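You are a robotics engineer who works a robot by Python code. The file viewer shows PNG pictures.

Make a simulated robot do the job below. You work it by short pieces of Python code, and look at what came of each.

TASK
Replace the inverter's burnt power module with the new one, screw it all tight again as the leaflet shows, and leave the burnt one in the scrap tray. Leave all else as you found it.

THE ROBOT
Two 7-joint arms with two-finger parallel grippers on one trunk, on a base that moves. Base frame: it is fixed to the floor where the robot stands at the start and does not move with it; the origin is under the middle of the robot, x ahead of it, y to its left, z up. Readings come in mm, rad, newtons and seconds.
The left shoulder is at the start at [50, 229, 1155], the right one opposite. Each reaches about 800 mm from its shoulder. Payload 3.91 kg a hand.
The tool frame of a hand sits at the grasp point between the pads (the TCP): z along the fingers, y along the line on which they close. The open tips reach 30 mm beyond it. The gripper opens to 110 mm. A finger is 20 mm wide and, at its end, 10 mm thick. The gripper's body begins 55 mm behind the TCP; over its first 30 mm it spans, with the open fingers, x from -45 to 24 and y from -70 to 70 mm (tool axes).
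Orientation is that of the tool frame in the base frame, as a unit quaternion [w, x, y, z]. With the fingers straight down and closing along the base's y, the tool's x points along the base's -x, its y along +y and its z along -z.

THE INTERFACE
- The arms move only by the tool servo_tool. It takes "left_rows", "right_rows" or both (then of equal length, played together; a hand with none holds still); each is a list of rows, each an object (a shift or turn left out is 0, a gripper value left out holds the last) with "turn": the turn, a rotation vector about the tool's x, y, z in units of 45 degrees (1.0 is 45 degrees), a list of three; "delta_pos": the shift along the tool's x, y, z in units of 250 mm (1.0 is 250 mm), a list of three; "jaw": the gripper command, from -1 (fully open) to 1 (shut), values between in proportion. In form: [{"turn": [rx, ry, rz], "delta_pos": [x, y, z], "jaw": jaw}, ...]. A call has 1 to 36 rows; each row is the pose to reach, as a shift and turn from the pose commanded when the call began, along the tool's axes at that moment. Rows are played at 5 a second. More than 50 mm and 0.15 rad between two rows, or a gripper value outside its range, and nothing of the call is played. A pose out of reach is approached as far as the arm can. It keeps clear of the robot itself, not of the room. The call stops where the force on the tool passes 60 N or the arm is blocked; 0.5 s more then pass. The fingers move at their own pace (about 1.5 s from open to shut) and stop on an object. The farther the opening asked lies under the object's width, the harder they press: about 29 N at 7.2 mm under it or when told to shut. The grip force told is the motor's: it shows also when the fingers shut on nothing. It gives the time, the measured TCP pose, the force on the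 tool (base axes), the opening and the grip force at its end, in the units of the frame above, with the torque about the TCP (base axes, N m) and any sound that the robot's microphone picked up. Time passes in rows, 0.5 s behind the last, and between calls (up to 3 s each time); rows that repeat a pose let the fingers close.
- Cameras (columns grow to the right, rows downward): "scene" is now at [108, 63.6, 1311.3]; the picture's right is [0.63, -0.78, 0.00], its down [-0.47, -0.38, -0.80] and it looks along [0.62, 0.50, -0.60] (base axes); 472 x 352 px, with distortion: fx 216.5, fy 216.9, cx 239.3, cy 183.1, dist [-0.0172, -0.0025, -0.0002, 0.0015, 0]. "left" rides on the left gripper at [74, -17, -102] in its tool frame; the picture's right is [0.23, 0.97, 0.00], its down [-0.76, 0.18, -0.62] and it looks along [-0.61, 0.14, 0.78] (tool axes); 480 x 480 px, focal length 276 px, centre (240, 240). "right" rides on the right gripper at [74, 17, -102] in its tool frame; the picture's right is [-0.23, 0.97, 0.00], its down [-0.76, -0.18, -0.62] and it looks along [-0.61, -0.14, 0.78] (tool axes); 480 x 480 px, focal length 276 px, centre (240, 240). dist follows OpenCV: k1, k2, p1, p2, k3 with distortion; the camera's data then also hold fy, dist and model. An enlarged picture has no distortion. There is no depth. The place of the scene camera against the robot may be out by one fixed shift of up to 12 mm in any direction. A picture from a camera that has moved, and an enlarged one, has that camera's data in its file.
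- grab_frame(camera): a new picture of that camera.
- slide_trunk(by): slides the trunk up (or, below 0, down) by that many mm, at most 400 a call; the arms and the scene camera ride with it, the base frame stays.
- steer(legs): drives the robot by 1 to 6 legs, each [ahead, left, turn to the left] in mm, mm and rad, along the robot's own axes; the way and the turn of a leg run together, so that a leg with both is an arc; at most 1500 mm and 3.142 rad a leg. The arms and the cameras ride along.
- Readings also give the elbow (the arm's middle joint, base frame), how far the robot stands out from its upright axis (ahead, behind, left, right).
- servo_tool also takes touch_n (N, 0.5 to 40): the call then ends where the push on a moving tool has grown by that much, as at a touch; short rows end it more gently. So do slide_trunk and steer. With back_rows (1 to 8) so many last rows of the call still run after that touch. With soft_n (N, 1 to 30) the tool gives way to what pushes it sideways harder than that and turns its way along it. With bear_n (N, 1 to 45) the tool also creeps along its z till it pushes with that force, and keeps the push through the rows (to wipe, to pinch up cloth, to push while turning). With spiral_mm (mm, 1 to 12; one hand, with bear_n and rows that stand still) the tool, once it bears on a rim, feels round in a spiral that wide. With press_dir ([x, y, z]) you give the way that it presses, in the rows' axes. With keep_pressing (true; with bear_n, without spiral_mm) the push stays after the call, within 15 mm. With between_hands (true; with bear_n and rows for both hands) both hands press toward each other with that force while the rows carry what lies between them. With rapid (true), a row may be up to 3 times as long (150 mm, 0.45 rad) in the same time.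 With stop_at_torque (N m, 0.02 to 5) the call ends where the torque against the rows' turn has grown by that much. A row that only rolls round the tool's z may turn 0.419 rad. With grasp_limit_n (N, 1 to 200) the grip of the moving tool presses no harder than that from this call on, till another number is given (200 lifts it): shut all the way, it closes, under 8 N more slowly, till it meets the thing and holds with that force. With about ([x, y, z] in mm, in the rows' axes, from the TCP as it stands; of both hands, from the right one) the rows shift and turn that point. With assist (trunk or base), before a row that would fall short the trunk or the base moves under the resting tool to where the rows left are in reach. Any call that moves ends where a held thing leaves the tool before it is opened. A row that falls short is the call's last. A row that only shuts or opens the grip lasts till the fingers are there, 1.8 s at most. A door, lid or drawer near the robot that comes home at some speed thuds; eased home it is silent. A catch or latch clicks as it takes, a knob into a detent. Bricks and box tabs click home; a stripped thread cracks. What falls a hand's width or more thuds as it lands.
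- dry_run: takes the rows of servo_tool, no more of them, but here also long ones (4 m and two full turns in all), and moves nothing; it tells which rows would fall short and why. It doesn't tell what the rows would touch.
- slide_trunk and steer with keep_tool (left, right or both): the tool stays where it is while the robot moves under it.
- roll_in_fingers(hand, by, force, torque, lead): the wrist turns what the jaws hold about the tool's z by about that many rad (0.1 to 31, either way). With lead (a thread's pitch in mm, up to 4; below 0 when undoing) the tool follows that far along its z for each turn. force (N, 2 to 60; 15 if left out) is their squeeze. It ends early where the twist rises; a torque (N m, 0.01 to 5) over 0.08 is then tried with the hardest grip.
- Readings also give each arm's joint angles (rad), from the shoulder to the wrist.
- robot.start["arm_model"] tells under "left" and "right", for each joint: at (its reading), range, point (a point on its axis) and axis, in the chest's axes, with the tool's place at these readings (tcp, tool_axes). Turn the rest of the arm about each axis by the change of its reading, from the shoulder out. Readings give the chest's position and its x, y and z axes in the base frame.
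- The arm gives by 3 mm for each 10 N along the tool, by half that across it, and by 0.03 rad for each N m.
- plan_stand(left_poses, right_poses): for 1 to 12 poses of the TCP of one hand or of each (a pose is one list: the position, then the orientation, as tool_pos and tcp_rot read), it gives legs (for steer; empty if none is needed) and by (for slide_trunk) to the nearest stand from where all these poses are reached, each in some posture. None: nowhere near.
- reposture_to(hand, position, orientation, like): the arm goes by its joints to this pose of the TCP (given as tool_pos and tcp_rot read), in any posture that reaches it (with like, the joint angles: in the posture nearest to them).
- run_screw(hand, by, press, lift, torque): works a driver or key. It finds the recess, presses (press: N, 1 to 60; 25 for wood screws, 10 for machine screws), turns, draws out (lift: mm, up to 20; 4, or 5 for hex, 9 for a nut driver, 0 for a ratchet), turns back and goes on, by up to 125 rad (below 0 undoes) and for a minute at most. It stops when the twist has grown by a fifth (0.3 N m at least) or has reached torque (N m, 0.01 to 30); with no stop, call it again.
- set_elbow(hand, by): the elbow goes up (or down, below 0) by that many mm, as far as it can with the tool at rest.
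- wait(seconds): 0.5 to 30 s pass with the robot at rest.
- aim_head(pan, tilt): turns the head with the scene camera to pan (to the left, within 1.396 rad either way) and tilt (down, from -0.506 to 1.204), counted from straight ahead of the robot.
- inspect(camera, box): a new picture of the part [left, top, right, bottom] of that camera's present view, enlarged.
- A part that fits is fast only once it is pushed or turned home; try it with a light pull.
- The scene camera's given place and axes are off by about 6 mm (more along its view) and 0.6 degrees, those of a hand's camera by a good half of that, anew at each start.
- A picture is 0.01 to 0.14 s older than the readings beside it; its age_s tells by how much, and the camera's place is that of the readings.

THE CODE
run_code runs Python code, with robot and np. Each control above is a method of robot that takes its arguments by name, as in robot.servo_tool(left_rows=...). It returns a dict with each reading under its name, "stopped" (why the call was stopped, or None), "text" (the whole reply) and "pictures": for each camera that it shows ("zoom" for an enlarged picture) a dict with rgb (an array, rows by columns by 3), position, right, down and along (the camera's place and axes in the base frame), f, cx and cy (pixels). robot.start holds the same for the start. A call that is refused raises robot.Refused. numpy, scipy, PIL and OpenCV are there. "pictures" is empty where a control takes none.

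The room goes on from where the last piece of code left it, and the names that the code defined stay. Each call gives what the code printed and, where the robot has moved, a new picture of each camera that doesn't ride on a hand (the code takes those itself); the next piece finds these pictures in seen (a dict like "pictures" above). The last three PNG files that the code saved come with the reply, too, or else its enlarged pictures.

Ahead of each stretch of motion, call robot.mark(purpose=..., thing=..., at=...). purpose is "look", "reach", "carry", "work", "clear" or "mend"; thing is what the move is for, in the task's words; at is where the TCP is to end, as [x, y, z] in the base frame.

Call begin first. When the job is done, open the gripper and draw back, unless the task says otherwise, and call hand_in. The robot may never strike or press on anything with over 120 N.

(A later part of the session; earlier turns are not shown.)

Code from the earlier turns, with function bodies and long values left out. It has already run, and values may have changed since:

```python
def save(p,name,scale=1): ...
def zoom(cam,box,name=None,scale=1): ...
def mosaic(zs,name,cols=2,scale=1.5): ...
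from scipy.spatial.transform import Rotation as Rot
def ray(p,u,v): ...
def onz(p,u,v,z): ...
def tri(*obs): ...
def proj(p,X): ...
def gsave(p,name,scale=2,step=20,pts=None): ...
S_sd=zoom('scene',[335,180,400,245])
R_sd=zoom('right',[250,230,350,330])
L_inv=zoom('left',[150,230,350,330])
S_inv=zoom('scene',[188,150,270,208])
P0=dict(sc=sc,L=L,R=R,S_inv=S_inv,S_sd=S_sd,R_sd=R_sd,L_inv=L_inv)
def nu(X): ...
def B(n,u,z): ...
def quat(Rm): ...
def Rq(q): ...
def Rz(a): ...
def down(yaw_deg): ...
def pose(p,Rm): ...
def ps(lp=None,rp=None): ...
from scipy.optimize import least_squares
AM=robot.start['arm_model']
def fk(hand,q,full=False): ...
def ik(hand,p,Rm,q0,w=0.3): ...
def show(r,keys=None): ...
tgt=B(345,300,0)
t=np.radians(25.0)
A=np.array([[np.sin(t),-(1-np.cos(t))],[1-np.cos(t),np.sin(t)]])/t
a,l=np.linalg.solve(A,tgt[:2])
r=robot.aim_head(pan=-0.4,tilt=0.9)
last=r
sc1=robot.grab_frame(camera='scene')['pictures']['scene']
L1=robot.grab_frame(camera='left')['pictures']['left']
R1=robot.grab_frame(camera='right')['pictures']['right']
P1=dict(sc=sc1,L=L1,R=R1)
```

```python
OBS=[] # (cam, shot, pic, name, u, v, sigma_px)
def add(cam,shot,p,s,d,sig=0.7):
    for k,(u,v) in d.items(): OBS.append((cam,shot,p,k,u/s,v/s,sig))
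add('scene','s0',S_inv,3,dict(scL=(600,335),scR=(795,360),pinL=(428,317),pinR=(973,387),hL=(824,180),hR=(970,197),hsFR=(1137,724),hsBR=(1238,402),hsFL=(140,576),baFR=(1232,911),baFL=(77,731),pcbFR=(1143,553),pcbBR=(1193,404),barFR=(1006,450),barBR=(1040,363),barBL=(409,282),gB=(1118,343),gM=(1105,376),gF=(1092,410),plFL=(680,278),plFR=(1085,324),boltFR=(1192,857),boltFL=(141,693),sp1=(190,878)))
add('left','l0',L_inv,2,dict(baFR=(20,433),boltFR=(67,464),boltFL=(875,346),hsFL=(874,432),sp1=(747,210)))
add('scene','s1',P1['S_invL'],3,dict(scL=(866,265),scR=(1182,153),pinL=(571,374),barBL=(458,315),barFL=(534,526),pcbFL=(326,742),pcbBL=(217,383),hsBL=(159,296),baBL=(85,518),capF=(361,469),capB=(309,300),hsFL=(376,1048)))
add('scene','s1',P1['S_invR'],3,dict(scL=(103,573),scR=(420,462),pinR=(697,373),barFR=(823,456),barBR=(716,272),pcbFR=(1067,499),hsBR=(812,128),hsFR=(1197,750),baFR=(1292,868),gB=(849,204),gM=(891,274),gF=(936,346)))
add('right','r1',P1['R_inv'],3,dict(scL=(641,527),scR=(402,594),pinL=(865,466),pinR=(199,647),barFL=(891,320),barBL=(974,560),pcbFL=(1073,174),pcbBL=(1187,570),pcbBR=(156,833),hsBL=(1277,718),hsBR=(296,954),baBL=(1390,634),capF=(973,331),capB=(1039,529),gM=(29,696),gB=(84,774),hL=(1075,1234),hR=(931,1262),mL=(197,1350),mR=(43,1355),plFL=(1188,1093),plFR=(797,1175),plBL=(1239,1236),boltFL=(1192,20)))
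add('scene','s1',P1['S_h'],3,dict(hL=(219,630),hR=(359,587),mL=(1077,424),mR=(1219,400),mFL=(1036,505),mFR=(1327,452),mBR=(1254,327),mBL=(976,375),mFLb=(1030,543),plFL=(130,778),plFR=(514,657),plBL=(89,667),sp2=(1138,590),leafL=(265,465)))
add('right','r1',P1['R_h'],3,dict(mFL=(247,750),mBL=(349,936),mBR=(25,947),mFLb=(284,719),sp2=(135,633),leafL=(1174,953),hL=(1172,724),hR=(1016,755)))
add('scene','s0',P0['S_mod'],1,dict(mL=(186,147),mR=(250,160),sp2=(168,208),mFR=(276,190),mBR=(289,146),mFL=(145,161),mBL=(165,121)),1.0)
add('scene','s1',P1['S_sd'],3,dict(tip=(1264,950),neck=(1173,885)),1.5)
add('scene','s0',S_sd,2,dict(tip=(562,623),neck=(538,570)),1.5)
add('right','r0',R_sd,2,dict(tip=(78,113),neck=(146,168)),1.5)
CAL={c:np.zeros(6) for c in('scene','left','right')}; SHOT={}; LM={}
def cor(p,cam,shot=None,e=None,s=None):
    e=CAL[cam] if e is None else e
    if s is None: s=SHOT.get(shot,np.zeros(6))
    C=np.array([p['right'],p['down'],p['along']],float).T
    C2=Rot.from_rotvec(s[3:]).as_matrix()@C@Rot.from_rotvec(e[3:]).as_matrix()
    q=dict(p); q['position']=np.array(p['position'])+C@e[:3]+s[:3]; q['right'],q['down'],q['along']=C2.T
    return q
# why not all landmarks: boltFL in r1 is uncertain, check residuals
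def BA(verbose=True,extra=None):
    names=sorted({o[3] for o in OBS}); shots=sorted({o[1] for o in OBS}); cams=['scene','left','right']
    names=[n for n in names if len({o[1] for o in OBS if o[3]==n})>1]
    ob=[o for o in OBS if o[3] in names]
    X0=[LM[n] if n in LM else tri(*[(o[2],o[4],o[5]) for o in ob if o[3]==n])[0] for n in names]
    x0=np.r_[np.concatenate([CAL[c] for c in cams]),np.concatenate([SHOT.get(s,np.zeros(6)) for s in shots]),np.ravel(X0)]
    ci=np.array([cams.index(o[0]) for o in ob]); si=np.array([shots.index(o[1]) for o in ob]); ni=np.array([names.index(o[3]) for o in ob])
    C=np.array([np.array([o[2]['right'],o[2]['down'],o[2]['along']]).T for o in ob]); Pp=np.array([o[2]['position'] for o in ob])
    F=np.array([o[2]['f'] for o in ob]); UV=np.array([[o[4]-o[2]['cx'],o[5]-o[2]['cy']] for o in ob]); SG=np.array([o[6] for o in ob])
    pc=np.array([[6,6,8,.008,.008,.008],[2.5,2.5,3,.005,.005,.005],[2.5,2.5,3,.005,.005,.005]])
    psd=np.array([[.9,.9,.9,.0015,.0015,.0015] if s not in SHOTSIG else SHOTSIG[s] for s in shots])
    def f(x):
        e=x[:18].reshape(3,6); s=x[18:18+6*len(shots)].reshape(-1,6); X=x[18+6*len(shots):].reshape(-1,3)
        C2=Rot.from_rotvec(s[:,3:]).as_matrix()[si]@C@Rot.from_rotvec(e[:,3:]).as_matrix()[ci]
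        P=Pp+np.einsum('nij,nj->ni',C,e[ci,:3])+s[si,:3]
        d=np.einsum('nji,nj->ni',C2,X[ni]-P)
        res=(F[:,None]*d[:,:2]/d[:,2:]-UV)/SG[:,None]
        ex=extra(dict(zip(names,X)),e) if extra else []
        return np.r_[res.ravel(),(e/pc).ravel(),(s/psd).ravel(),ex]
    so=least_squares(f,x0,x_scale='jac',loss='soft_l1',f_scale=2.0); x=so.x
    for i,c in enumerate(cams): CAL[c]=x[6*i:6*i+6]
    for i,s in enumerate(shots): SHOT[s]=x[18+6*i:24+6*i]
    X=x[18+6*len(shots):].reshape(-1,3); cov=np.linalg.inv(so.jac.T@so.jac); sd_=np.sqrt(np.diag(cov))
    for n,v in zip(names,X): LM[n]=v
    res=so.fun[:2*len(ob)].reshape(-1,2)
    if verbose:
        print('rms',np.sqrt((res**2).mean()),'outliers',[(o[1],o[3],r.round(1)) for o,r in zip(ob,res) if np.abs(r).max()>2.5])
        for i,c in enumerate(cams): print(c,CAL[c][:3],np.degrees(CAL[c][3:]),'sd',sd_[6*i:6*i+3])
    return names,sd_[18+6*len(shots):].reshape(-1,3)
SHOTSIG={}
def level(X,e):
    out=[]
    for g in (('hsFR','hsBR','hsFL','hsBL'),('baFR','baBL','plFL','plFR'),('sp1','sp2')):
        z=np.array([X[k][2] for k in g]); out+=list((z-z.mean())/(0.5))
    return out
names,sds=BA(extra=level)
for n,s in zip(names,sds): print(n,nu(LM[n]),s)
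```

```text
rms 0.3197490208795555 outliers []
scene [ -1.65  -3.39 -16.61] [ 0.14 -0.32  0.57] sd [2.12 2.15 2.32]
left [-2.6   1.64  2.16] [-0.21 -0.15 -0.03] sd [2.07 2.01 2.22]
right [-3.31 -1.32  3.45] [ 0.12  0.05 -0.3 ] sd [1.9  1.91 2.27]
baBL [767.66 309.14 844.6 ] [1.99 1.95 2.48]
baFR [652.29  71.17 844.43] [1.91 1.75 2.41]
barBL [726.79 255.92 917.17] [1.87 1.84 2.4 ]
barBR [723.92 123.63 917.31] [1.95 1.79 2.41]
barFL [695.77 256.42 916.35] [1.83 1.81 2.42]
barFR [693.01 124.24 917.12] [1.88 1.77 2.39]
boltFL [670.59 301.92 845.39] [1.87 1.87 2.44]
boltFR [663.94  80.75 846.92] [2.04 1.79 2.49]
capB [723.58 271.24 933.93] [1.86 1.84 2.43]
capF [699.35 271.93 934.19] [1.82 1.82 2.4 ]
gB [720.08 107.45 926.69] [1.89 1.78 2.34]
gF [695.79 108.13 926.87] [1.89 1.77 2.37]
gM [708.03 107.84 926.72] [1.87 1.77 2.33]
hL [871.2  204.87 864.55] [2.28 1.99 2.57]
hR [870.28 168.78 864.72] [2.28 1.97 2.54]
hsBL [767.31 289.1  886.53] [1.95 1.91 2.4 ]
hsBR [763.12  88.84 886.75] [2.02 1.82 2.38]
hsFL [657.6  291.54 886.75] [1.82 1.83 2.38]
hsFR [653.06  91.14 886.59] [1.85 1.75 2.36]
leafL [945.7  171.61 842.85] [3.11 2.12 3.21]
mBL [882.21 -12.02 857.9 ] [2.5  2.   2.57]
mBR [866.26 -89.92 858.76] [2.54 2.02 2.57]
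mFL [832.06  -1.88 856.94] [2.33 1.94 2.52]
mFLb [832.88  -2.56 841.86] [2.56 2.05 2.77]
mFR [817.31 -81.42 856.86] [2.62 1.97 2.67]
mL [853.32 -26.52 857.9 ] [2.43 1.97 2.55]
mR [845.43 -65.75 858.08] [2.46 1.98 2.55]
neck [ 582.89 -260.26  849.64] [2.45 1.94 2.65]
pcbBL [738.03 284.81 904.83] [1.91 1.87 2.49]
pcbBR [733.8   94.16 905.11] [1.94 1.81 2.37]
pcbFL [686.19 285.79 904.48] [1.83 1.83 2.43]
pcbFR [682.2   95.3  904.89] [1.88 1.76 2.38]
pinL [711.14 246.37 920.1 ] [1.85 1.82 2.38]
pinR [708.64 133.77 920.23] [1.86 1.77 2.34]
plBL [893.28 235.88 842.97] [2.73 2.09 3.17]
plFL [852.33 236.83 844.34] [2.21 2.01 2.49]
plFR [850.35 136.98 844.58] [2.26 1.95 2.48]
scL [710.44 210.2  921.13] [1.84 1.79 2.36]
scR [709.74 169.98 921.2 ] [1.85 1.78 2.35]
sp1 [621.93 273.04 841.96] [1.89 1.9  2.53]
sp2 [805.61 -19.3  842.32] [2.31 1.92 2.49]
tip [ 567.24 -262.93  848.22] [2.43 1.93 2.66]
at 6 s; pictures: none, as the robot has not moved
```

```python
c1=cor(P1['S_sd'],'scene','s1'); c0=cor(S_sd,'scene','s0'); cr=cor(R_sd,'right','r0')
X,e=tri((c0,421/2,322/2),(cr,473/2,433/2),(c1,716/3,514/3)); print('root',nu(X),e); root=X
ax=(root-LM['tip']); print(np.linalg.norm(ax)); ax/=np.linalg.norm(ax); print('axis',nu(ax),np.degrees(np.arctan2(nu(ax)[1],nu(ax)[0])),np.degrees(np.arcsin(ax[2])))
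def sil(p,u,v,P,a):
    o,d=ray(p,u,v); nrm=np.cross(d,a); nrm/=np.linalg.norm(nrm)
    s=np.linalg.lstsq(np.c_[a,-d],o-P,rcond=None)[0]
    return round(s[0],1),round((o-P)@nrm,1)
for uv in [(765,470),(745,437),(700,412),(655,375),(600,308),(550,266),(470,208),(400,155),(350,120),(300,128),(250,168),(216,235),(255,287),(330,345),(400,400),(470,447),(545,488),(590,527),(650,568)]:
    print(uv,sil(c1,uv[0]/3,uv[1]/3,LM['tip'],ax))
print('R0')
for uv in [(510,384),(560,405),(610,450),(700,505),(780,570),(835,620),(853,670),(432,480),(450,513),(500,545),(560,615),(620,668),(700,730)]:
    print(uv,sil(cr,uv[0]/2,uv[1]/2,LM['tip'],ax))
cs=cor(sc1,'scene','s1')
for uv in [(95,607),(150,490),(322,475),(300,597)]: print('tray',nu(onz(cs,uv[0]/2.5,uv[1]/2.5,872)))
cR=cor(R1,'right','r1')
print(nu(tri((cs,322/2.5,475/2.5),(cR,628/2,343/2))[0]),nu(tri((cs,300/2.5,597/2.5),(cR,690/2,97/2))[0]),nu(tri((cs,150/2.5,490/2.5),(cR,892/2,358/2))[0]))
```

```text
root [ 670.68 -249.24  853.89] [0.9, 0.75, 1.41]
104.49971832893809
axis [0.99 0.13 0.05] 7.53911163578202 3.1118773275975267
(765, 470) (np.float64(105.1), np.float64(11.4))
(745, 437) (np.float64(111.3), np.float64(13.6))
(700, 412) (np.float64(119.5), np.float64(12.5))
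(655, 375) (np.float64(129.3), np.float64(12.8))
(600, 308) (np.float64(144.2), np.float64(15.9))
(550, 266) (np.float64(155.5), np.float64(16.5))
(470, 208) (np.float64(173.0), np.float64(16.1))
(400, 155) (np.float64(189.0), np.float64(16.0))
(350, 120) (np.float64(200.2), np.float64(15.6))
(300, 128) (np.float64(206.0), np.float64(9.4))
(250, 168) (np.float64(207.6), np.float64(-1.3))
(216, 235) (np.float64(203.2), np.float64(-14.0))
(255, 287) (np.float64(190.8), np.float64(-16.8))
(330, 345) (np.float64(173.1), np.float64(-16.5))
(400, 400) (np.float64(157.0), np.float64(-16.3))
(470, 447) (np.float64(142.2), np.float64(-15.1))
(545, 488) (np.float64(128.0), np.float64(-12.6))
(590, 527) (np.float64(117.8), np.float64(-13.0))
(650, 568) (np.float64(105.9), np.float64(-12.1))
R0
(510, 384) (np.float64(103.5), np.float64(-12.1))
(560, 405) (np.float64(115.0), np.float64(-15.1))
(610, 450) (np.float64(130.5), np.float64(-14.7))
(700, 505) (np.float64(155.0), np.float64(-17.8))
(780, 570) (np.float64(180.3), np.float64(-18.3))
(835, 620) (np.float64(199.2), np.float64(-17.8))
(853, 670) (np.float64(211.6), np.float64(-12.5))
(432, 480) (np.float64(103.9), np.float64(10.8))
(450, 513) (np.float64(111.7), np.float64(13.5))
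(500, 545) (np.float64(125.2), np.float64(12.3))
(560, 615) (np.float64(146.4), np.float64(15.6))
(620, 668) (np.float64(165.8), np.float64(16.3))
(700, 730) (np.float64(191.2), np.float64(16.1))
tray [797.92 590.81 872.  ]
tray [915.92 553.89 872.  ]
tray [862.35 391.93 872.  ]
tray [734.37 424.96 872.  ]
[860.47 391.89 873.84] [740.47 431.69 862.81] [904.72 548.04 883.07]
at 6 s; pictures: none, as the robot has not moved
```

```python
from scipy.spatial.transform import Slerp
CMD={}; JAW={'left':110.,'right':110.}
def meas(r,h): return np.array(r[h+'_tool_pos'],float),Rq(r[h+'_tcp_rot'])
def sync(r,h): CMD[h]=meas(r,h)
for h in('left','right'): sync(last,h)
def dense(p0,R0,w0,wps,rnd=40):
    P=[np.array(p0,float)];Rs=[R0];W=[w0]
    for w in wps:
        P.append(np.array(w[0],float) if w[0] is not None else P[-1]);Rs.append(w[1] if len(w)>1 and w[1] is not None else Rs[-1]);W.append(w[2] if len(w)>2 and w[2] is not None else W[-1])
    seg=[max(np.linalg.norm(P[i+1]-P[i]),330*Rot.from_matrix(Rs[i+1]@Rs[i].T).magnitude(),1e-3) for i in range(len(P)-1)]
    S=np.r_[0,np.cumsum(seg)]; N=1500; s=np.linspace(0,S[-1],N)
    pos=np.array([np.interp(s,S,np.array(P)[:,k]) for k in range(3)]).T
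    q=Slerp(S,Rot.from_matrix(np.array(Rs)))(np.clip(s,0,S[-1])).as_quat()
    for i in range(1,N):
        if q[i]@q[i-1]<0:q[i]*=-1
    if len(P)>2 and rnd>0:
        A=np.c_[pos,q]; cs=np.vstack([np.zeros(7),np.cumsum(A,0)]); k0=int(rnd/S[-1]*N); out=A.copy()
        for i in range(N):
            k=min(k0,i,N-1-i); out[i]=(cs[i+k+1]-cs[i-k])/(2*k+1)
        pos,q=out[:,:3],out[:,3:]
    return S[-1],pos,Rot.from_quat(q),np.interp(s,S,W)
def prof(n):
    v=np.ones(n)
    if n>=5: v[0]=.45;v[1]=.8;v[-1]=.3;v[-2]=.65
    elif n>=2: v[-1]=.55
    return np.cumsum(v)/v.sum()
def mkrows(paths,step=42,rnd=40,hold=0,n=None):
    D={h:dense(*CMD[h],JAW[h],w,rnd) for h,w in paths.items()}
    Lm=max(d[0] for d in D.values())
    if n is None:
        n=1
        while np.diff(np.r_[0,prof(n)]).max()*Lm>step: n+=1
    out={};ends={}
    for h,(Ln,pos,rot,W) in D.items():
        p0,R0=CMD[h]; idx=np.round(prof(n)*(len(pos)-1)).astype(int); rows=[]
        for i in list(idx)+[idx[-1]]*hold:
            rows.append(dict(delta_pos=[float(x) for x in R0.T@(pos[i]-p0)/250],turn=[float(x) for x in Rot.from_matrix(R0.T@rot[i].as_matrix()).as_rotvec()/(np.pi/4)],jaw=float(np.clip(1-2*W[i]/110,-1,1))))
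        out[h+'_rows']=rows; ends[h]=(pos[-1],rot[len(pos)-1].as_matrix(),W[-1])
    return out,ends
def brief(r,hs=('left','right')):
    print('t',r['time'],'stopped:',r['stopped'])
    for h in hs:
        p,Rm=meas(r,h); 
        print(h,'nu',nu(p),'err',nu(p-CMD[h][0]),np.degrees(Rot.from_matrix(Rm@CMD[h][1].T).as_rotvec()),'F',nu(r[h+'_wrist_force']),'T',nu(r[h+'_torque']),'w',r[h+'_grip_width'],r[h+'_grip_force'],'q',np.array(r[h+'_joint angles']))
    known=('time','left_','right_','trunk','robot x','stands','chest','head pan')
    for ln in r['text'].split('\n'):
        if not ln.startswith(known): print('  >',ln)
    print('  chest z',r['chest position'][2])
def go(step=42,rnd=40,hold=0,n=None,dry=False,left=None,right=None,**kw):
    global last
    paths={h:w for h,w in(('left',left),('right',right)) if w}
    rows,ends=mkrows(paths,step,rnd,hold,n)
    if dry:
        r=robot.dry_run(**rows); print(len(list(rows.values())[0]),'rows:',r['text']); return r
    r=robot.servo_tool(**rows,**kw); last=r
    for h,(p,Rm,w) in ends.items():
        CMD[h]=(p,Rm); JAW[h]=w
    brief(r,tuple(paths))
    if r['stopped'] or any(k in kw for k in('bear_n','soft_n')):
        for h in ends: sync(r,h)
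    return r
def mark(p,t,at): robot.mark(purpose=p,thing=t,at=[round(float(x),1) for x in at])
def frame(x,z):
    x=np.array(x,float);x/=np.linalg.norm(x);z=np.array(z,float);z=z-x*(z@x);z/=np.linalg.norm(z);return np.c_[x,np.cross(z,x),z]
UP=np.array([0,0,1.])
Rsd=frame(-ax,-UP); Psd=LM['tip']+118*ax-21*Rsd[:,2]; print(nu(Psd))
go(dry=True,right=[(B(700,0,1060),None),(Psd-90*Rsd[:,2],Rsd,70),(Psd,Rsd)])
def giver(phi): return frame(-UP,B(np.cos(np.radians(phi)),np.sin(np.radians(phi)),0))
cp=np.array(last['chest position']);Rc=np.array(last['chest axes']).T
def tochest(p,Rm): return Rc.T@(p-cp),Rc.T@Rm
for phi in (45,60,75):
  for (n_,u_,z_) in ((690,230,1070),(650,260,1050),(720,300,1060)):
    Rg=giver(phi); pg=B(n_,u_,z_)-21*Rg[:,2]
    qg,e=ik('right',*tochest(pg,Rg),np.array([0.5,1.0,-0.3,1.7,-1.0,0.3,-0.5]))
    out=[]
    for yaw in (phi,phi-180):
        ql,e2=ik('left',*tochest(B(n_,u_,z_+50),down(yaw)),np.array([1.5,1.0,1.0,1.5,1.5,-1.8,0.5])); out.append((ql,round(e2,1)))
    print(phi,n_,u_,z_,qg,round(e,1),'|',out)
```

```text
[ 682.92 -247.62  875.59]
19 rows: right hand would fall short: row 15, 16, 17, 18, 19 (row 15: joint 7 at its end (1 is at the shoulder); short by 29.0 mm and 0.017 rad; another posture of the arm reaches the last pose; with assist the robot looks for a place from which the rows are in reach)
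45 690 230 1070 [-0.02  0.81 -0.43  2.48  0.8  -0.25 -0.04] 52.4 | [(array([ 1.66,  0.01, -1.15,  1.67,  1.71, -1.98,  2.51]), np.float64(0.0)), (array([ 1.66,  0.01, -1.15,  1.67,  1.71, -1.98, -0.63]), np.float64(0.0))]
45 650 260 1050 [-0.27  0.57 -0.52  2.48  0.78 -0.17 -0.43] 63.3 | [(array([ 1.73,  0.14, -1.26,  1.91,  1.84, -1.82,  2.63]), np.float64(0.0)), (array([ 1.59,  0.08, -1.13,  1.91,  1.74, -1.98, -0.47]), np.float64(0.0))]
45 720 300 1060 [-0.03  0.19 -0.51  2.48  0.45 -0.77 -0.17] 17.3 | [(array([ 1.62,  0.24, -1.15,  1.79,  1.72, -1.98,  2.4 ]), np.float64(0.0)), (array([ 1.62,  0.24, -1.15,  1.79,  1.72, -1.98, -0.75]), np.float64(0.0))]
60 690 230 1070 [ 0.51  1.23 -0.89  2.48  0.74  0.    0.38] 20.2 | [(array([ 1.77,  0.05, -1.27,  1.67,  1.81, -1.86,  2.75]), np.float64(0.0)), (array([ 1.66,  0.01, -1.15,  1.67,  1.71, -1.98, -0.37]), np.float64(0.0))]
60 650 260 1050 [ 0.29  1.07 -0.87  2.48  0.78  0.    0.1 ] 39.7 | [(array([ 1.59,  0.08, -1.13,  1.91,  1.74, -1.98,  2.93]), np.float64(0.0)), (array([ 1.59,  0.08, -1.13,  1.91,  1.74, -1.98, -0.21]), np.float64(0.0))]
60 720 300 1060 [ 0.5   0.81 -0.87  2.45  0.44 -0.42  0.5 ] 0.0 | [(array([ 1.62,  0.24, -1.15,  1.79,  1.72, -1.98,  2.66]), np.float64(0.0)), (array([ 1.62,  0.24, -1.15,  1.79,  1.72, -1.98, -0.48]), np.float64(0.0))]
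75 690 230 1070 [ 0.83  1.28 -1.14  2.4  -0.17  0.25  1.39] 0.0 | [(array([ 1.9 ,  0.08, -1.4 ,  1.67,  1.92, -1.73,  2.97]), np.float64(0.0)), (array([ 1.66,  0.01, -1.15,  1.67,  1.71, -1.98, -0.11]), np.float64(0.0))]
75 650 260 1050 [ 0.97  1.24 -1.44  2.48  0.48  0.15  0.61] 6.8 | [(array([ 2.18,  0.18, -1.67,  1.91,  2.14, -1.41,  2.97]), np.float64(0.0)), (array([ 1.59,  0.08, -1.13,  1.91,  1.74, -1.98,  0.05]), np.float64(0.0))]
75 720 300 1060 [ 1.12  0.99 -1.44  2.29  0.26  0.05  0.95] 0.0 | [(array([ 1.62,  0.24, -1.15,  1.79,  1.72, -1.98,  2.92]), np.float64(0.0)), (array([ 1.62,  0.24, -1.15,  1.79,  1.72, -1.98, -0.22]), np.float64(0.0))]
at 6 s; pictures: scene
```

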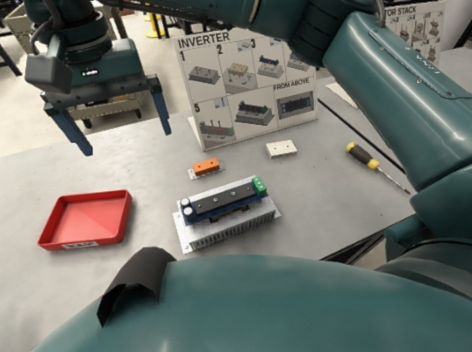

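```python
Rsd=frame(ax,-UP); Psd=LM['tip']+118*ax-21*Rsd[:,2]
def giver(phi): return frame(UP,B(np.cos(np.radians(phi)),np.sin(np.radians(phi)),0))
pre=[(B(720,60,1060),down(-90),90),(Psd-90*Rsd[:,2],Rsd,70),(Psd,Rsd)]
go(dry=True,right=pre)
for phi,(n_,u_,z_) in ((75,(700,250,1060)),(90,(700,250,1060)),(90,(650,260,1030))):
    Rg=giver(phi); pg=B(n_,u_,z_)-21*Rg[:,2]
    go(dry=True,step=70,right=pre+[(Psd+UP*120,Rsd),(pg,Rg)])
for yaw in (-90,0,90):
    go(dry=True,left=[(B(700,500,1130),down(yaw/2)),(B(710,210,1140),down(yaw)),(B(710,170,1090),down(yaw))])
for tgt_ in ((800,470,880),(871,205,900),(850,-46,876)):
    go(dry=True,right=[(B(740,250,1000),down(-90)),(B(*tgt_)+UP*80,None),(B(*tgt_),None)])
```

```text
28 rows: every row is in reach
28 rows: every row is in reach
29 rows: every row is in reach
29 rows: every row is in reach
17 rows: left hand would fall short: row 11, 12, 13, 14, 15, 16, 17 (row 11: joint 2 at its end (1 is at the shoulder); short by 39.0 mm and 0.105 rad; no clear posture reaches the last pose from here; it does with the base 100.0 mm ahead and 0.0 to the left; it does with the tool turned by [0.227, -0.471, 0.0] rad about the base axes; with assist the robot looks for a place from which the rows are in reach)
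17 rows: left hand would fall short: row 11, 12, 13, 14, 15, 16, 17 (row 11: joint 2 at its end (1 is at the shoulder); short by 40.0 mm and 0.017 rad; the last pose is in reach with the trunk moved by 100.0 mm; with assist the robot looks for a place from which the rows are in reach)
17 rows: left hand would fall short: row 11, 12, 13, 14, 15, 16, 17 (row 11: joint 2 at its end (1 is at the shoulder); short by 38.0 mm and 0.105 rad; no clear posture reaches the last pose from here; it does with the base 71.0 mm ahead and -71.0 to the left; with assist the robot looks for a place from which the rows are in reach)
22 rows: every row is in reach
20 rows: every row is in reach
24 rows: every row is in reach
at 6 s; pictures: scene
```

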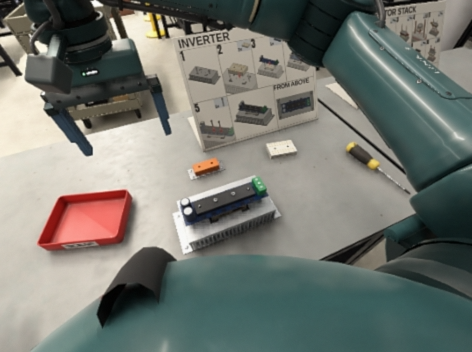

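```python
def scan(hand,p,Rm,q0,dz=0,du=0):
    pc_,Rm_=tochest(p-B(0,du,dz),Rm); rg=np.array(AM[hand]['range'])
    def f(q):
        a,b=fk(hand,q); m=np.minimum(q-rg[:,0],rg[:,1]-q)[:6]
        return np.r_[a-pc_,200*Rot.from_matrix(b@Rm_.T).as_rotvec(),0.3*np.exp(-(m-0.3)*6)]
    s=least_squares(f,q0,bounds=(rg[:,0],rg[:,1]),max_nfev=150); q=s.x
    return q,round(np.linalg.norm(s.fun[:6]),1),round(np.minimum(q-rg[:,0],rg[:,1]-q)[:6].min(),2),fk(hand,q,True)[2][3].round()
for dz,du in ((0,0),(60,0),(110,0),(125,0),(0,-80),(60,-80),(110,-60)):
    for tg in ((710,170,1100),(700,280,1120)):
        print(dz,du,tg,scan('left',B(*tg),down(-90),np.array([1.2,0.5,-0.6,1.5,1.6,-1.6,0.]),dz,du))
for dz in (0,60,110):
    print(dz,scan('right',B(800,470,880),down(-90),np.array([1.2,0.2,-1.0,1.0,-1.4,1.6,0.]),dz))
```

```text
0 0 (710, 170, 1100) (array([ 2.06, -0.1 , -1.66,  1.42,  2.07, -1.52, -0.06]), np.float64(0.0), np.float64(0.3), array([321., 177., 142.]))
0 0 (700, 280, 1120) (array([ 2.25,  0.24, -1.78,  1.78,  2.21, -1.42, -0.12]), np.float64(0.0), np.float64(0.59), array([291., 282., 188.]))
60 0 (710, 170, 1100) (array([ 1.88, -0.1 , -1.65,  1.49,  1.89, -1.49,  0.02]), np.float64(0.0), np.float64(0.3), array([342., 179.,  93.]))
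60 0 (700, 280, 1120) (array([ 2.11,  0.23, -1.81,  1.87,  2.06, -1.34, -0.04]), np.float64(0.0), np.float64(0.64), array([315., 282., 154.]))
110 0 (710, 170, 1100) (array([ 1.73, -0.1 , -1.65,  1.52,  1.73, -1.49,  0.06]), np.float64(0.0), np.float64(0.3), array([353., 179.,  47.]))
110 0 (700, 280, 1120) (array([ 1.97,  0.23, -1.81,  1.9 ,  1.9 , -1.32,  0.03]), np.float64(0.0), np.float64(0.61), array([334., 281., 114.]))
125 0 (710, 170, 1100) (array([ 1.68, -0.1 , -1.65,  1.53,  1.69, -1.49,  0.06]), np.float64(0.0), np.float64(0.3), array([355., 179.,  33.]))
125 0 (700, 280, 1120) (array([ 1.92,  0.23, -1.81,  1.91,  1.85, -1.32,  0.05]), np.float64(0.0), np.float64(0.6), array([339., 281., 101.]))
0 -80 (710, 170, 1100) (array([ 2.17,  0.14, -1.78,  1.7 ,  2.16, -1.41, -0.1 ]), np.float64(0.0), np.float64(0.54), array([307., 253., 173.]))
0 -80 (700, 280, 1120) (array([ 2.3 ,  0.48, -1.85,  1.96,  2.2 , -1.43, -0.21]), np.float64(0.0), np.float64(0.55), array([265., 356., 185.]))
60 -80 (710, 170, 1100) (array([ 2.02,  0.14, -1.78,  1.77,  1.98, -1.36, -0.02]), np.float64(0.0), np.float64(0.54), array([331., 254., 129.]))
60 -80 (700, 280, 1120) (array([ 2.16,  0.49, -1.86,  2.05,  2.03, -1.35, -0.12]), np.float64(0.0), np.float64(0.47), array([288., 358., 151.]))
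110 -60 (710, 170, 1100) (array([ 1.83,  0.08, -1.75,  1.73,  1.81, -1.38,  0.05]), np.float64(0.0), np.float64(0.49), array([351., 236.,  77.]))
110 -60 (700, 280, 1120) (array([ 2.  ,  0.43, -1.85,  2.05,  1.88, -1.31, -0.03]), np.float64(0.0), np.float64(0.47), array([316., 340., 116.]))
0 (array([ 1.36, -0.39, -1.57,  0.81, -1.77,  1.49, -0.38]), np.float64(0.1), np.float64(0.01), array([323., -92., -58.]))
60 (array([ 1.22, -0.4 , -1.57,  0.75, -1.89,  1.41, -0.42]), np.float64(4.4), np.float64(0.0), array([311., -89., -96.]))
110 (array([ 1.11, -0.4 , -1.57,  0.69, -1.99,  1.33, -0.46]), np.float64(11.5), np.float64(0.0), array([ 299.,  -89., -123.]))
at 6 s; pictures: none, as the robot has not moved
```

```python
mark('reach','screwdriver (working height)',CMD['right'][0]+UP*110)
r=robot.slide_trunk(by=110); last=r
for h in('left','right'): sync(r,h)
brief(r)
cp=np.array(last['chest position']);Rc=np.array(last['chest axes']).T
P2=dict(R_inv=zoom('right',[40,0,240,200]),S=zoom('scene',[170,150,310,255]))
gsave(P2['R_inv'],'a.png',3); gsave(P2['S'],'b.png',3)
pre=[(B(700,40,1100),down(-90),90),(Psd-90*Rsd[:,2],Rsd,70),(Psd,Rsd)]
for phi,(n_,u_,z_) in ((75,(700,250,1060)),(90,(700,250,1060)),(90,(650,260,1030))):
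    Rg=giver(phi); pg=B(n_,u_,z_)-21*Rg[:,2]
    go(dry=True,step=70,right=pre+[(Psd+UP*120,Rsd),(pg,Rg)])
for yaw in (-90,0,90):
    go(dry=True,left=[(B(700,500,1170),down(yaw/2)),(B(700,250,1170),down(yaw)),(B(700,250,1110),down(yaw)),(B(710,170,1110),down(yaw)),(B(710,170,1085),down(yaw))])
for tgt_ in ((800,470,880),(790,460,880),(871,205,900),(850,-46,876)):
    go(dry=True,right=[(B(740,250,1000),down(-90)),(B(*tgt_)+UP*80,None),(B(*tgt_),None)])
```

```text
t 7.5 stopped: None
left nu [ 705.05  711.39 1111.4 ] err [0. 0. 0.] [0. 0. 0.] F [0.26 0.54 0.6 ] T [-0.03 -0.02 -0.02] w 109.8 0.1 q [ 0.03  1.66  0.04  2.04  1.68 -1.59  0.47]
right nu [ 766.23  322.73 1212.1 ] err [0. 0. 0.] [0. 0. 0.] F [-0.72  0.13  0.8 ] T [-0.    0.02 -0.01] w 110.0 0.0 q [ 1.75  0.13 -1.35  1.52 -1.41  1.82 -1.71]
  chest z 1264.7
28 rows: every row is in reach
29 rows: every row is in reach
29 rows: every row is in reach
18 rows: left hand would fall short: row 10, 11, 12, 13, 14, 15, 16, 17, 18 (row 10: the arm would meet the other arm; short by 24.0 mm and 0.07 rad; another posture of the arm reaches the last pose; with assist the robot looks for a place from which the rows are in reach)
17 rows: left hand would fall short: row 9, 10, 11, 12, 13, 14, 15, 16, 17 (row 9: the arm would meet the other arm; short by 20.0 mm and 0.0 rad; another posture of the arm reaches the last pose; with assist the robot looks for a place from which the rows are in reach)
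19 rows: left hand would fall short: row 11, 12, 13, 14, 15, 16, 17, 18, 19 (row 11: the arm would meet the other arm; short by 33.0 mm and 0.105 rad; another posture of the arm reaches the last pose; with assist the robot looks for a place from which the rows are in reach)
22 rows: right hand would fall short: row 20, 21, 22 (row 20: joint 2 at its end (1 is at the shoulder); short by 14.0 mm and 0.0 rad; the last pose is in reach with the trunk moved by -100.0 mm; with assist the robot looks for a place from which the rows are in reach)
22 rows: right hand would fall short: row 22 (row 22: the arm would meet the robot's body; short by 5.0 mm and 0.0 rad; the last pose is in reach with the trunk moved by -100.0 mm; with assist the robot looks for a place from which the rows are in reach)
20 rows: every row is in reach
24 rows: every row is in reach
at 8 s; pictures: scene, a.png, b.png
```

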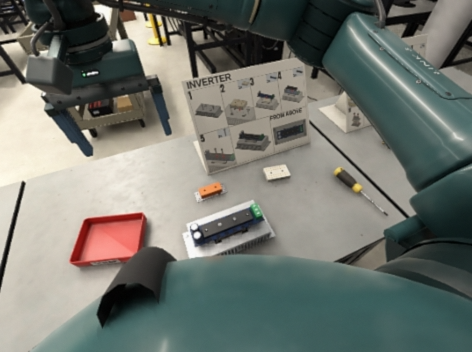

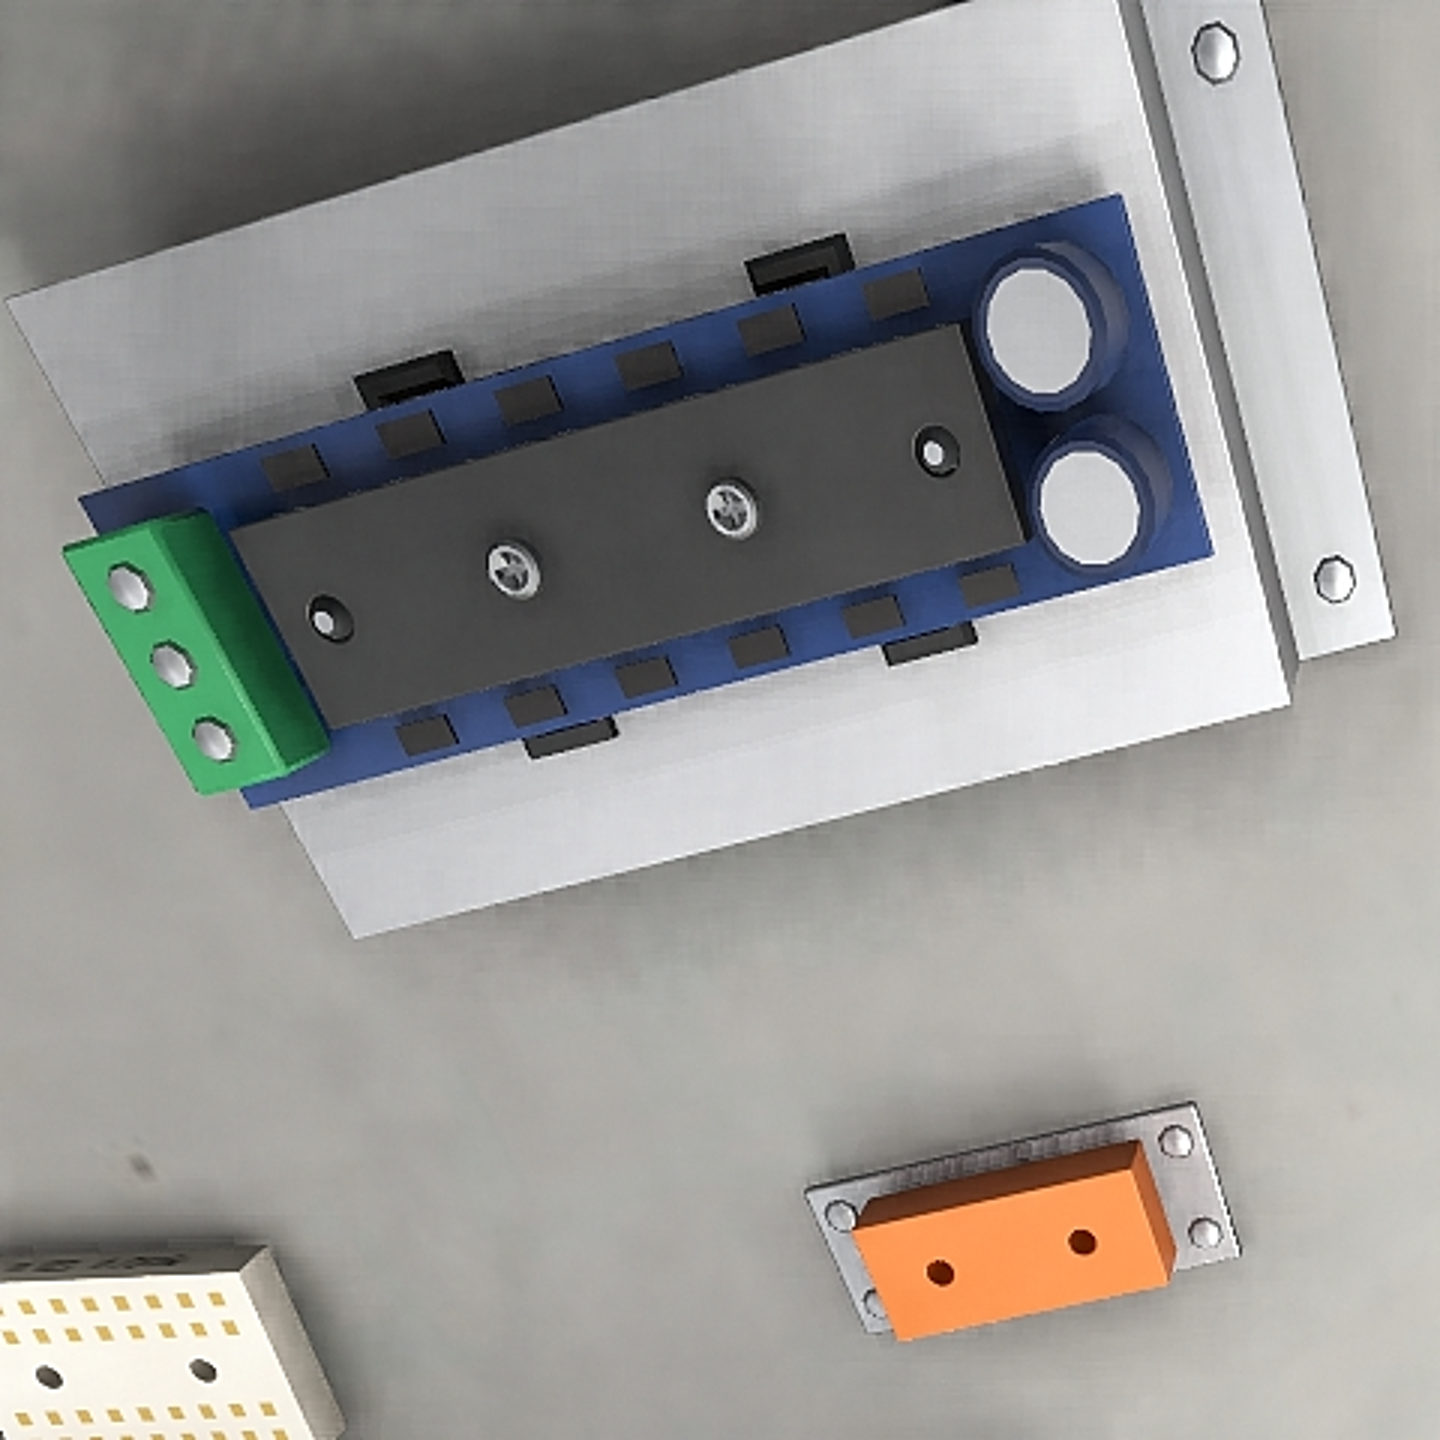

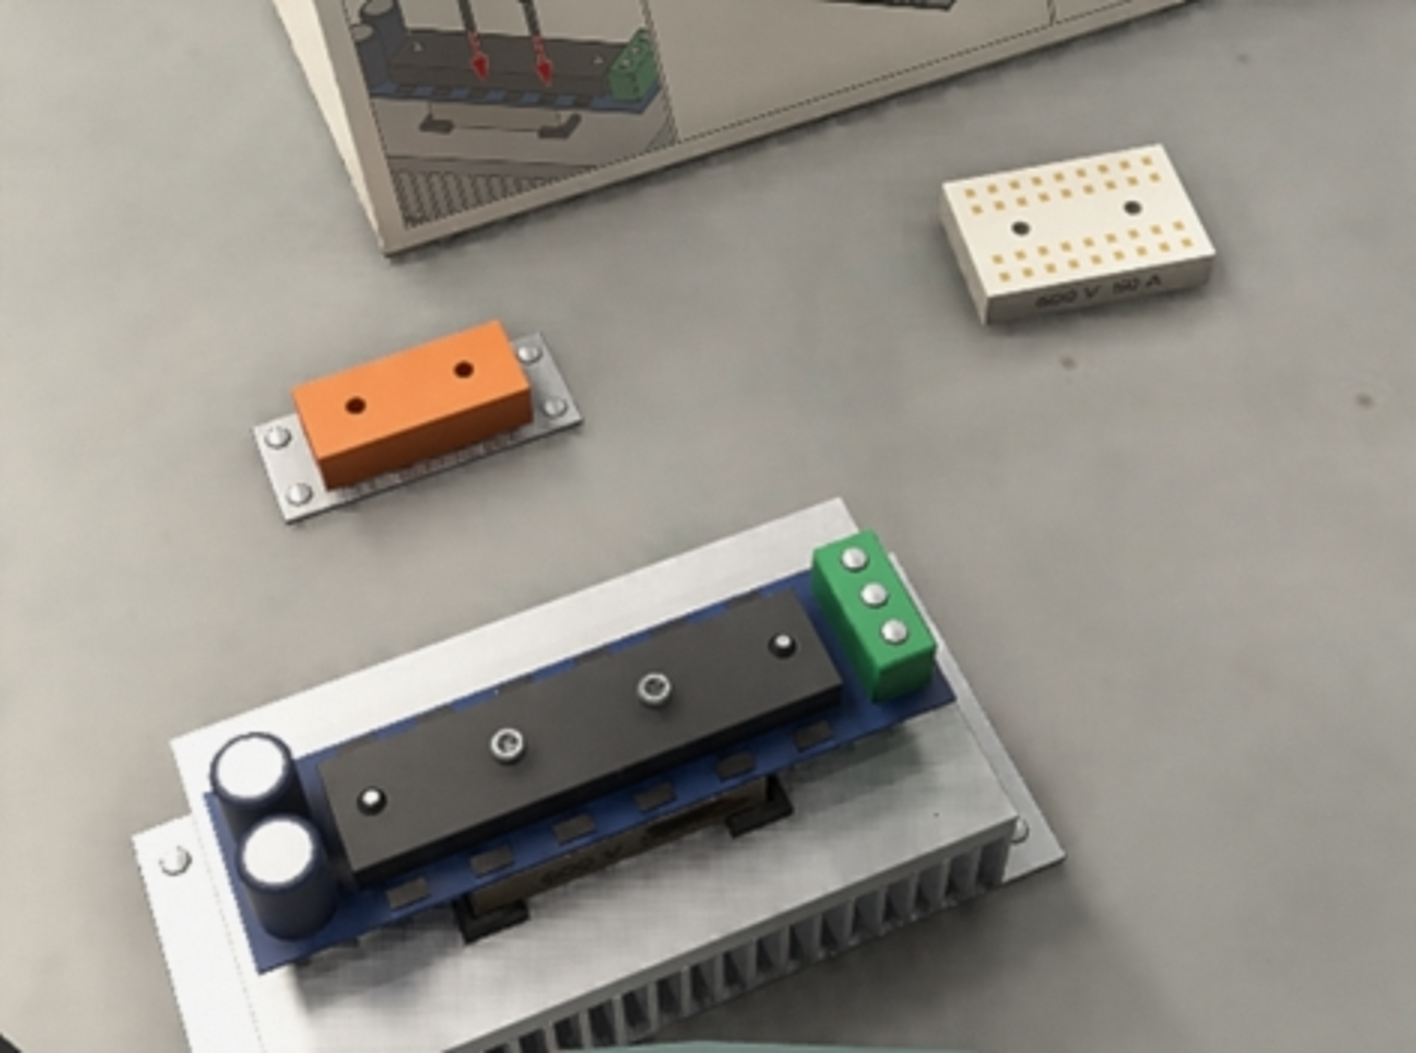

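```python
add('right','r2',P2['R_inv'],3,dict(scL=(731,510),scR=(513,572),pinL=(933,453),pinR=(323,621),barFL=(960,323),barBL=(1027,540),barFR=(228,528),pcbFL=(1120,195),pcbBL=(1213,552),pcbBR=(250,808),pcbFR=(79,497),hsBL=(1290,705),hsBR=(356,938),hsFR=(6,298),baBL=(1394,637),capF=(1038,330),capB=(1089,507),gF=(128,587),gM=(171,665),gB=(213,740),hL=(1082,1242),hR=(940,1273),mL=(202,1371),mR=(49,1377),plFL=(1195,1103),plFR=(805,1189),plBL=(1242,1256),boltFL=(1215,52),sp2=(141,1166),mFL=(240,1273)))
add('scene','s2',P2['S'],3,dict(scL=(507,743),scR=(654,687),pinL=(371,797),pinR=(783,641),hL=(355,405),hR=(463,369),mL=(1020,228),mR=(1132,207),mFL=(987,293),mFR=(1215,252),mBR=(1160,145),mBL=(943,184),hsBL=(171,741),hsBR=(839,498),hsFR=(1016,818),baFR=(1065,856),baBL=(133,837),gB=(855,558),gM=(874,594),gF=(894,631),capF=(276,852),capB=(251,767),plFL=(286,520),plFR=(582,420),sp2=(1068,363)))
names,sds=BA(extra=level)
for n in('scL','scR','hL','hR','sp2','tip'): print(n,nu(LM[n]))
mark('reach','screwdriver',Psd)
go(right=[(B(700,40,1100),down(-90),90),(Psd-80*Rsd[:,2],Rsd,64)],rnd=90)
P3=dict(R=robot.grab_frame(camera='right')['pictures']['right'],Rz=zoom('right',[140,60,340,300]),S=zoom('scene',[320,135,410,225]))
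save(P3['R'],'a.png',2); gsave(P3['Rz'],'b.png',3); gsave(P3['S'],'c.png',3)
```

```text
rms 0.35403848683768124 outliers []
scene [ -1.77  -3.58 -16.52] [ 0.13 -0.28  0.61] sd [2.   2.05 2.24]
left [-2.53  1.82  2.71] [-0.21 -0.18  0.  ] sd [2.04 2.01 2.21]
right [-3.81 -1.14  3.88] [ 0.17  0.1  -0.3 ] sd [1.83 1.87 2.25]
scL [710.99 209.92 920.85]
scR [710.28 169.68 920.87]
hL [871.92 204.4  864.13]
hR [871.04 168.28 864.26]
sp2 [806.25 -19.86 841.8 ]
tip [ 567.35 -263.27  847.78]
t 13.3 stopped: None
right nu [ 676.47 -247.66  957.4 ] err [-2.14  0.53  1.92] [-0.    0.12 -0.41] F [-0.72  0.57 -0.4 ] T [ 0.01 -0.    0.03] w 63.8 0.0 q [ 1.32  1.64 -1.71  1.7  -1.6   1.14 -0.08]
  > right joints allow a turn about the tool's z of: [2.967, -2.793]
  chest z 1262.4
at 13 s; pictures: scene, a.png, b.png, c.png
```

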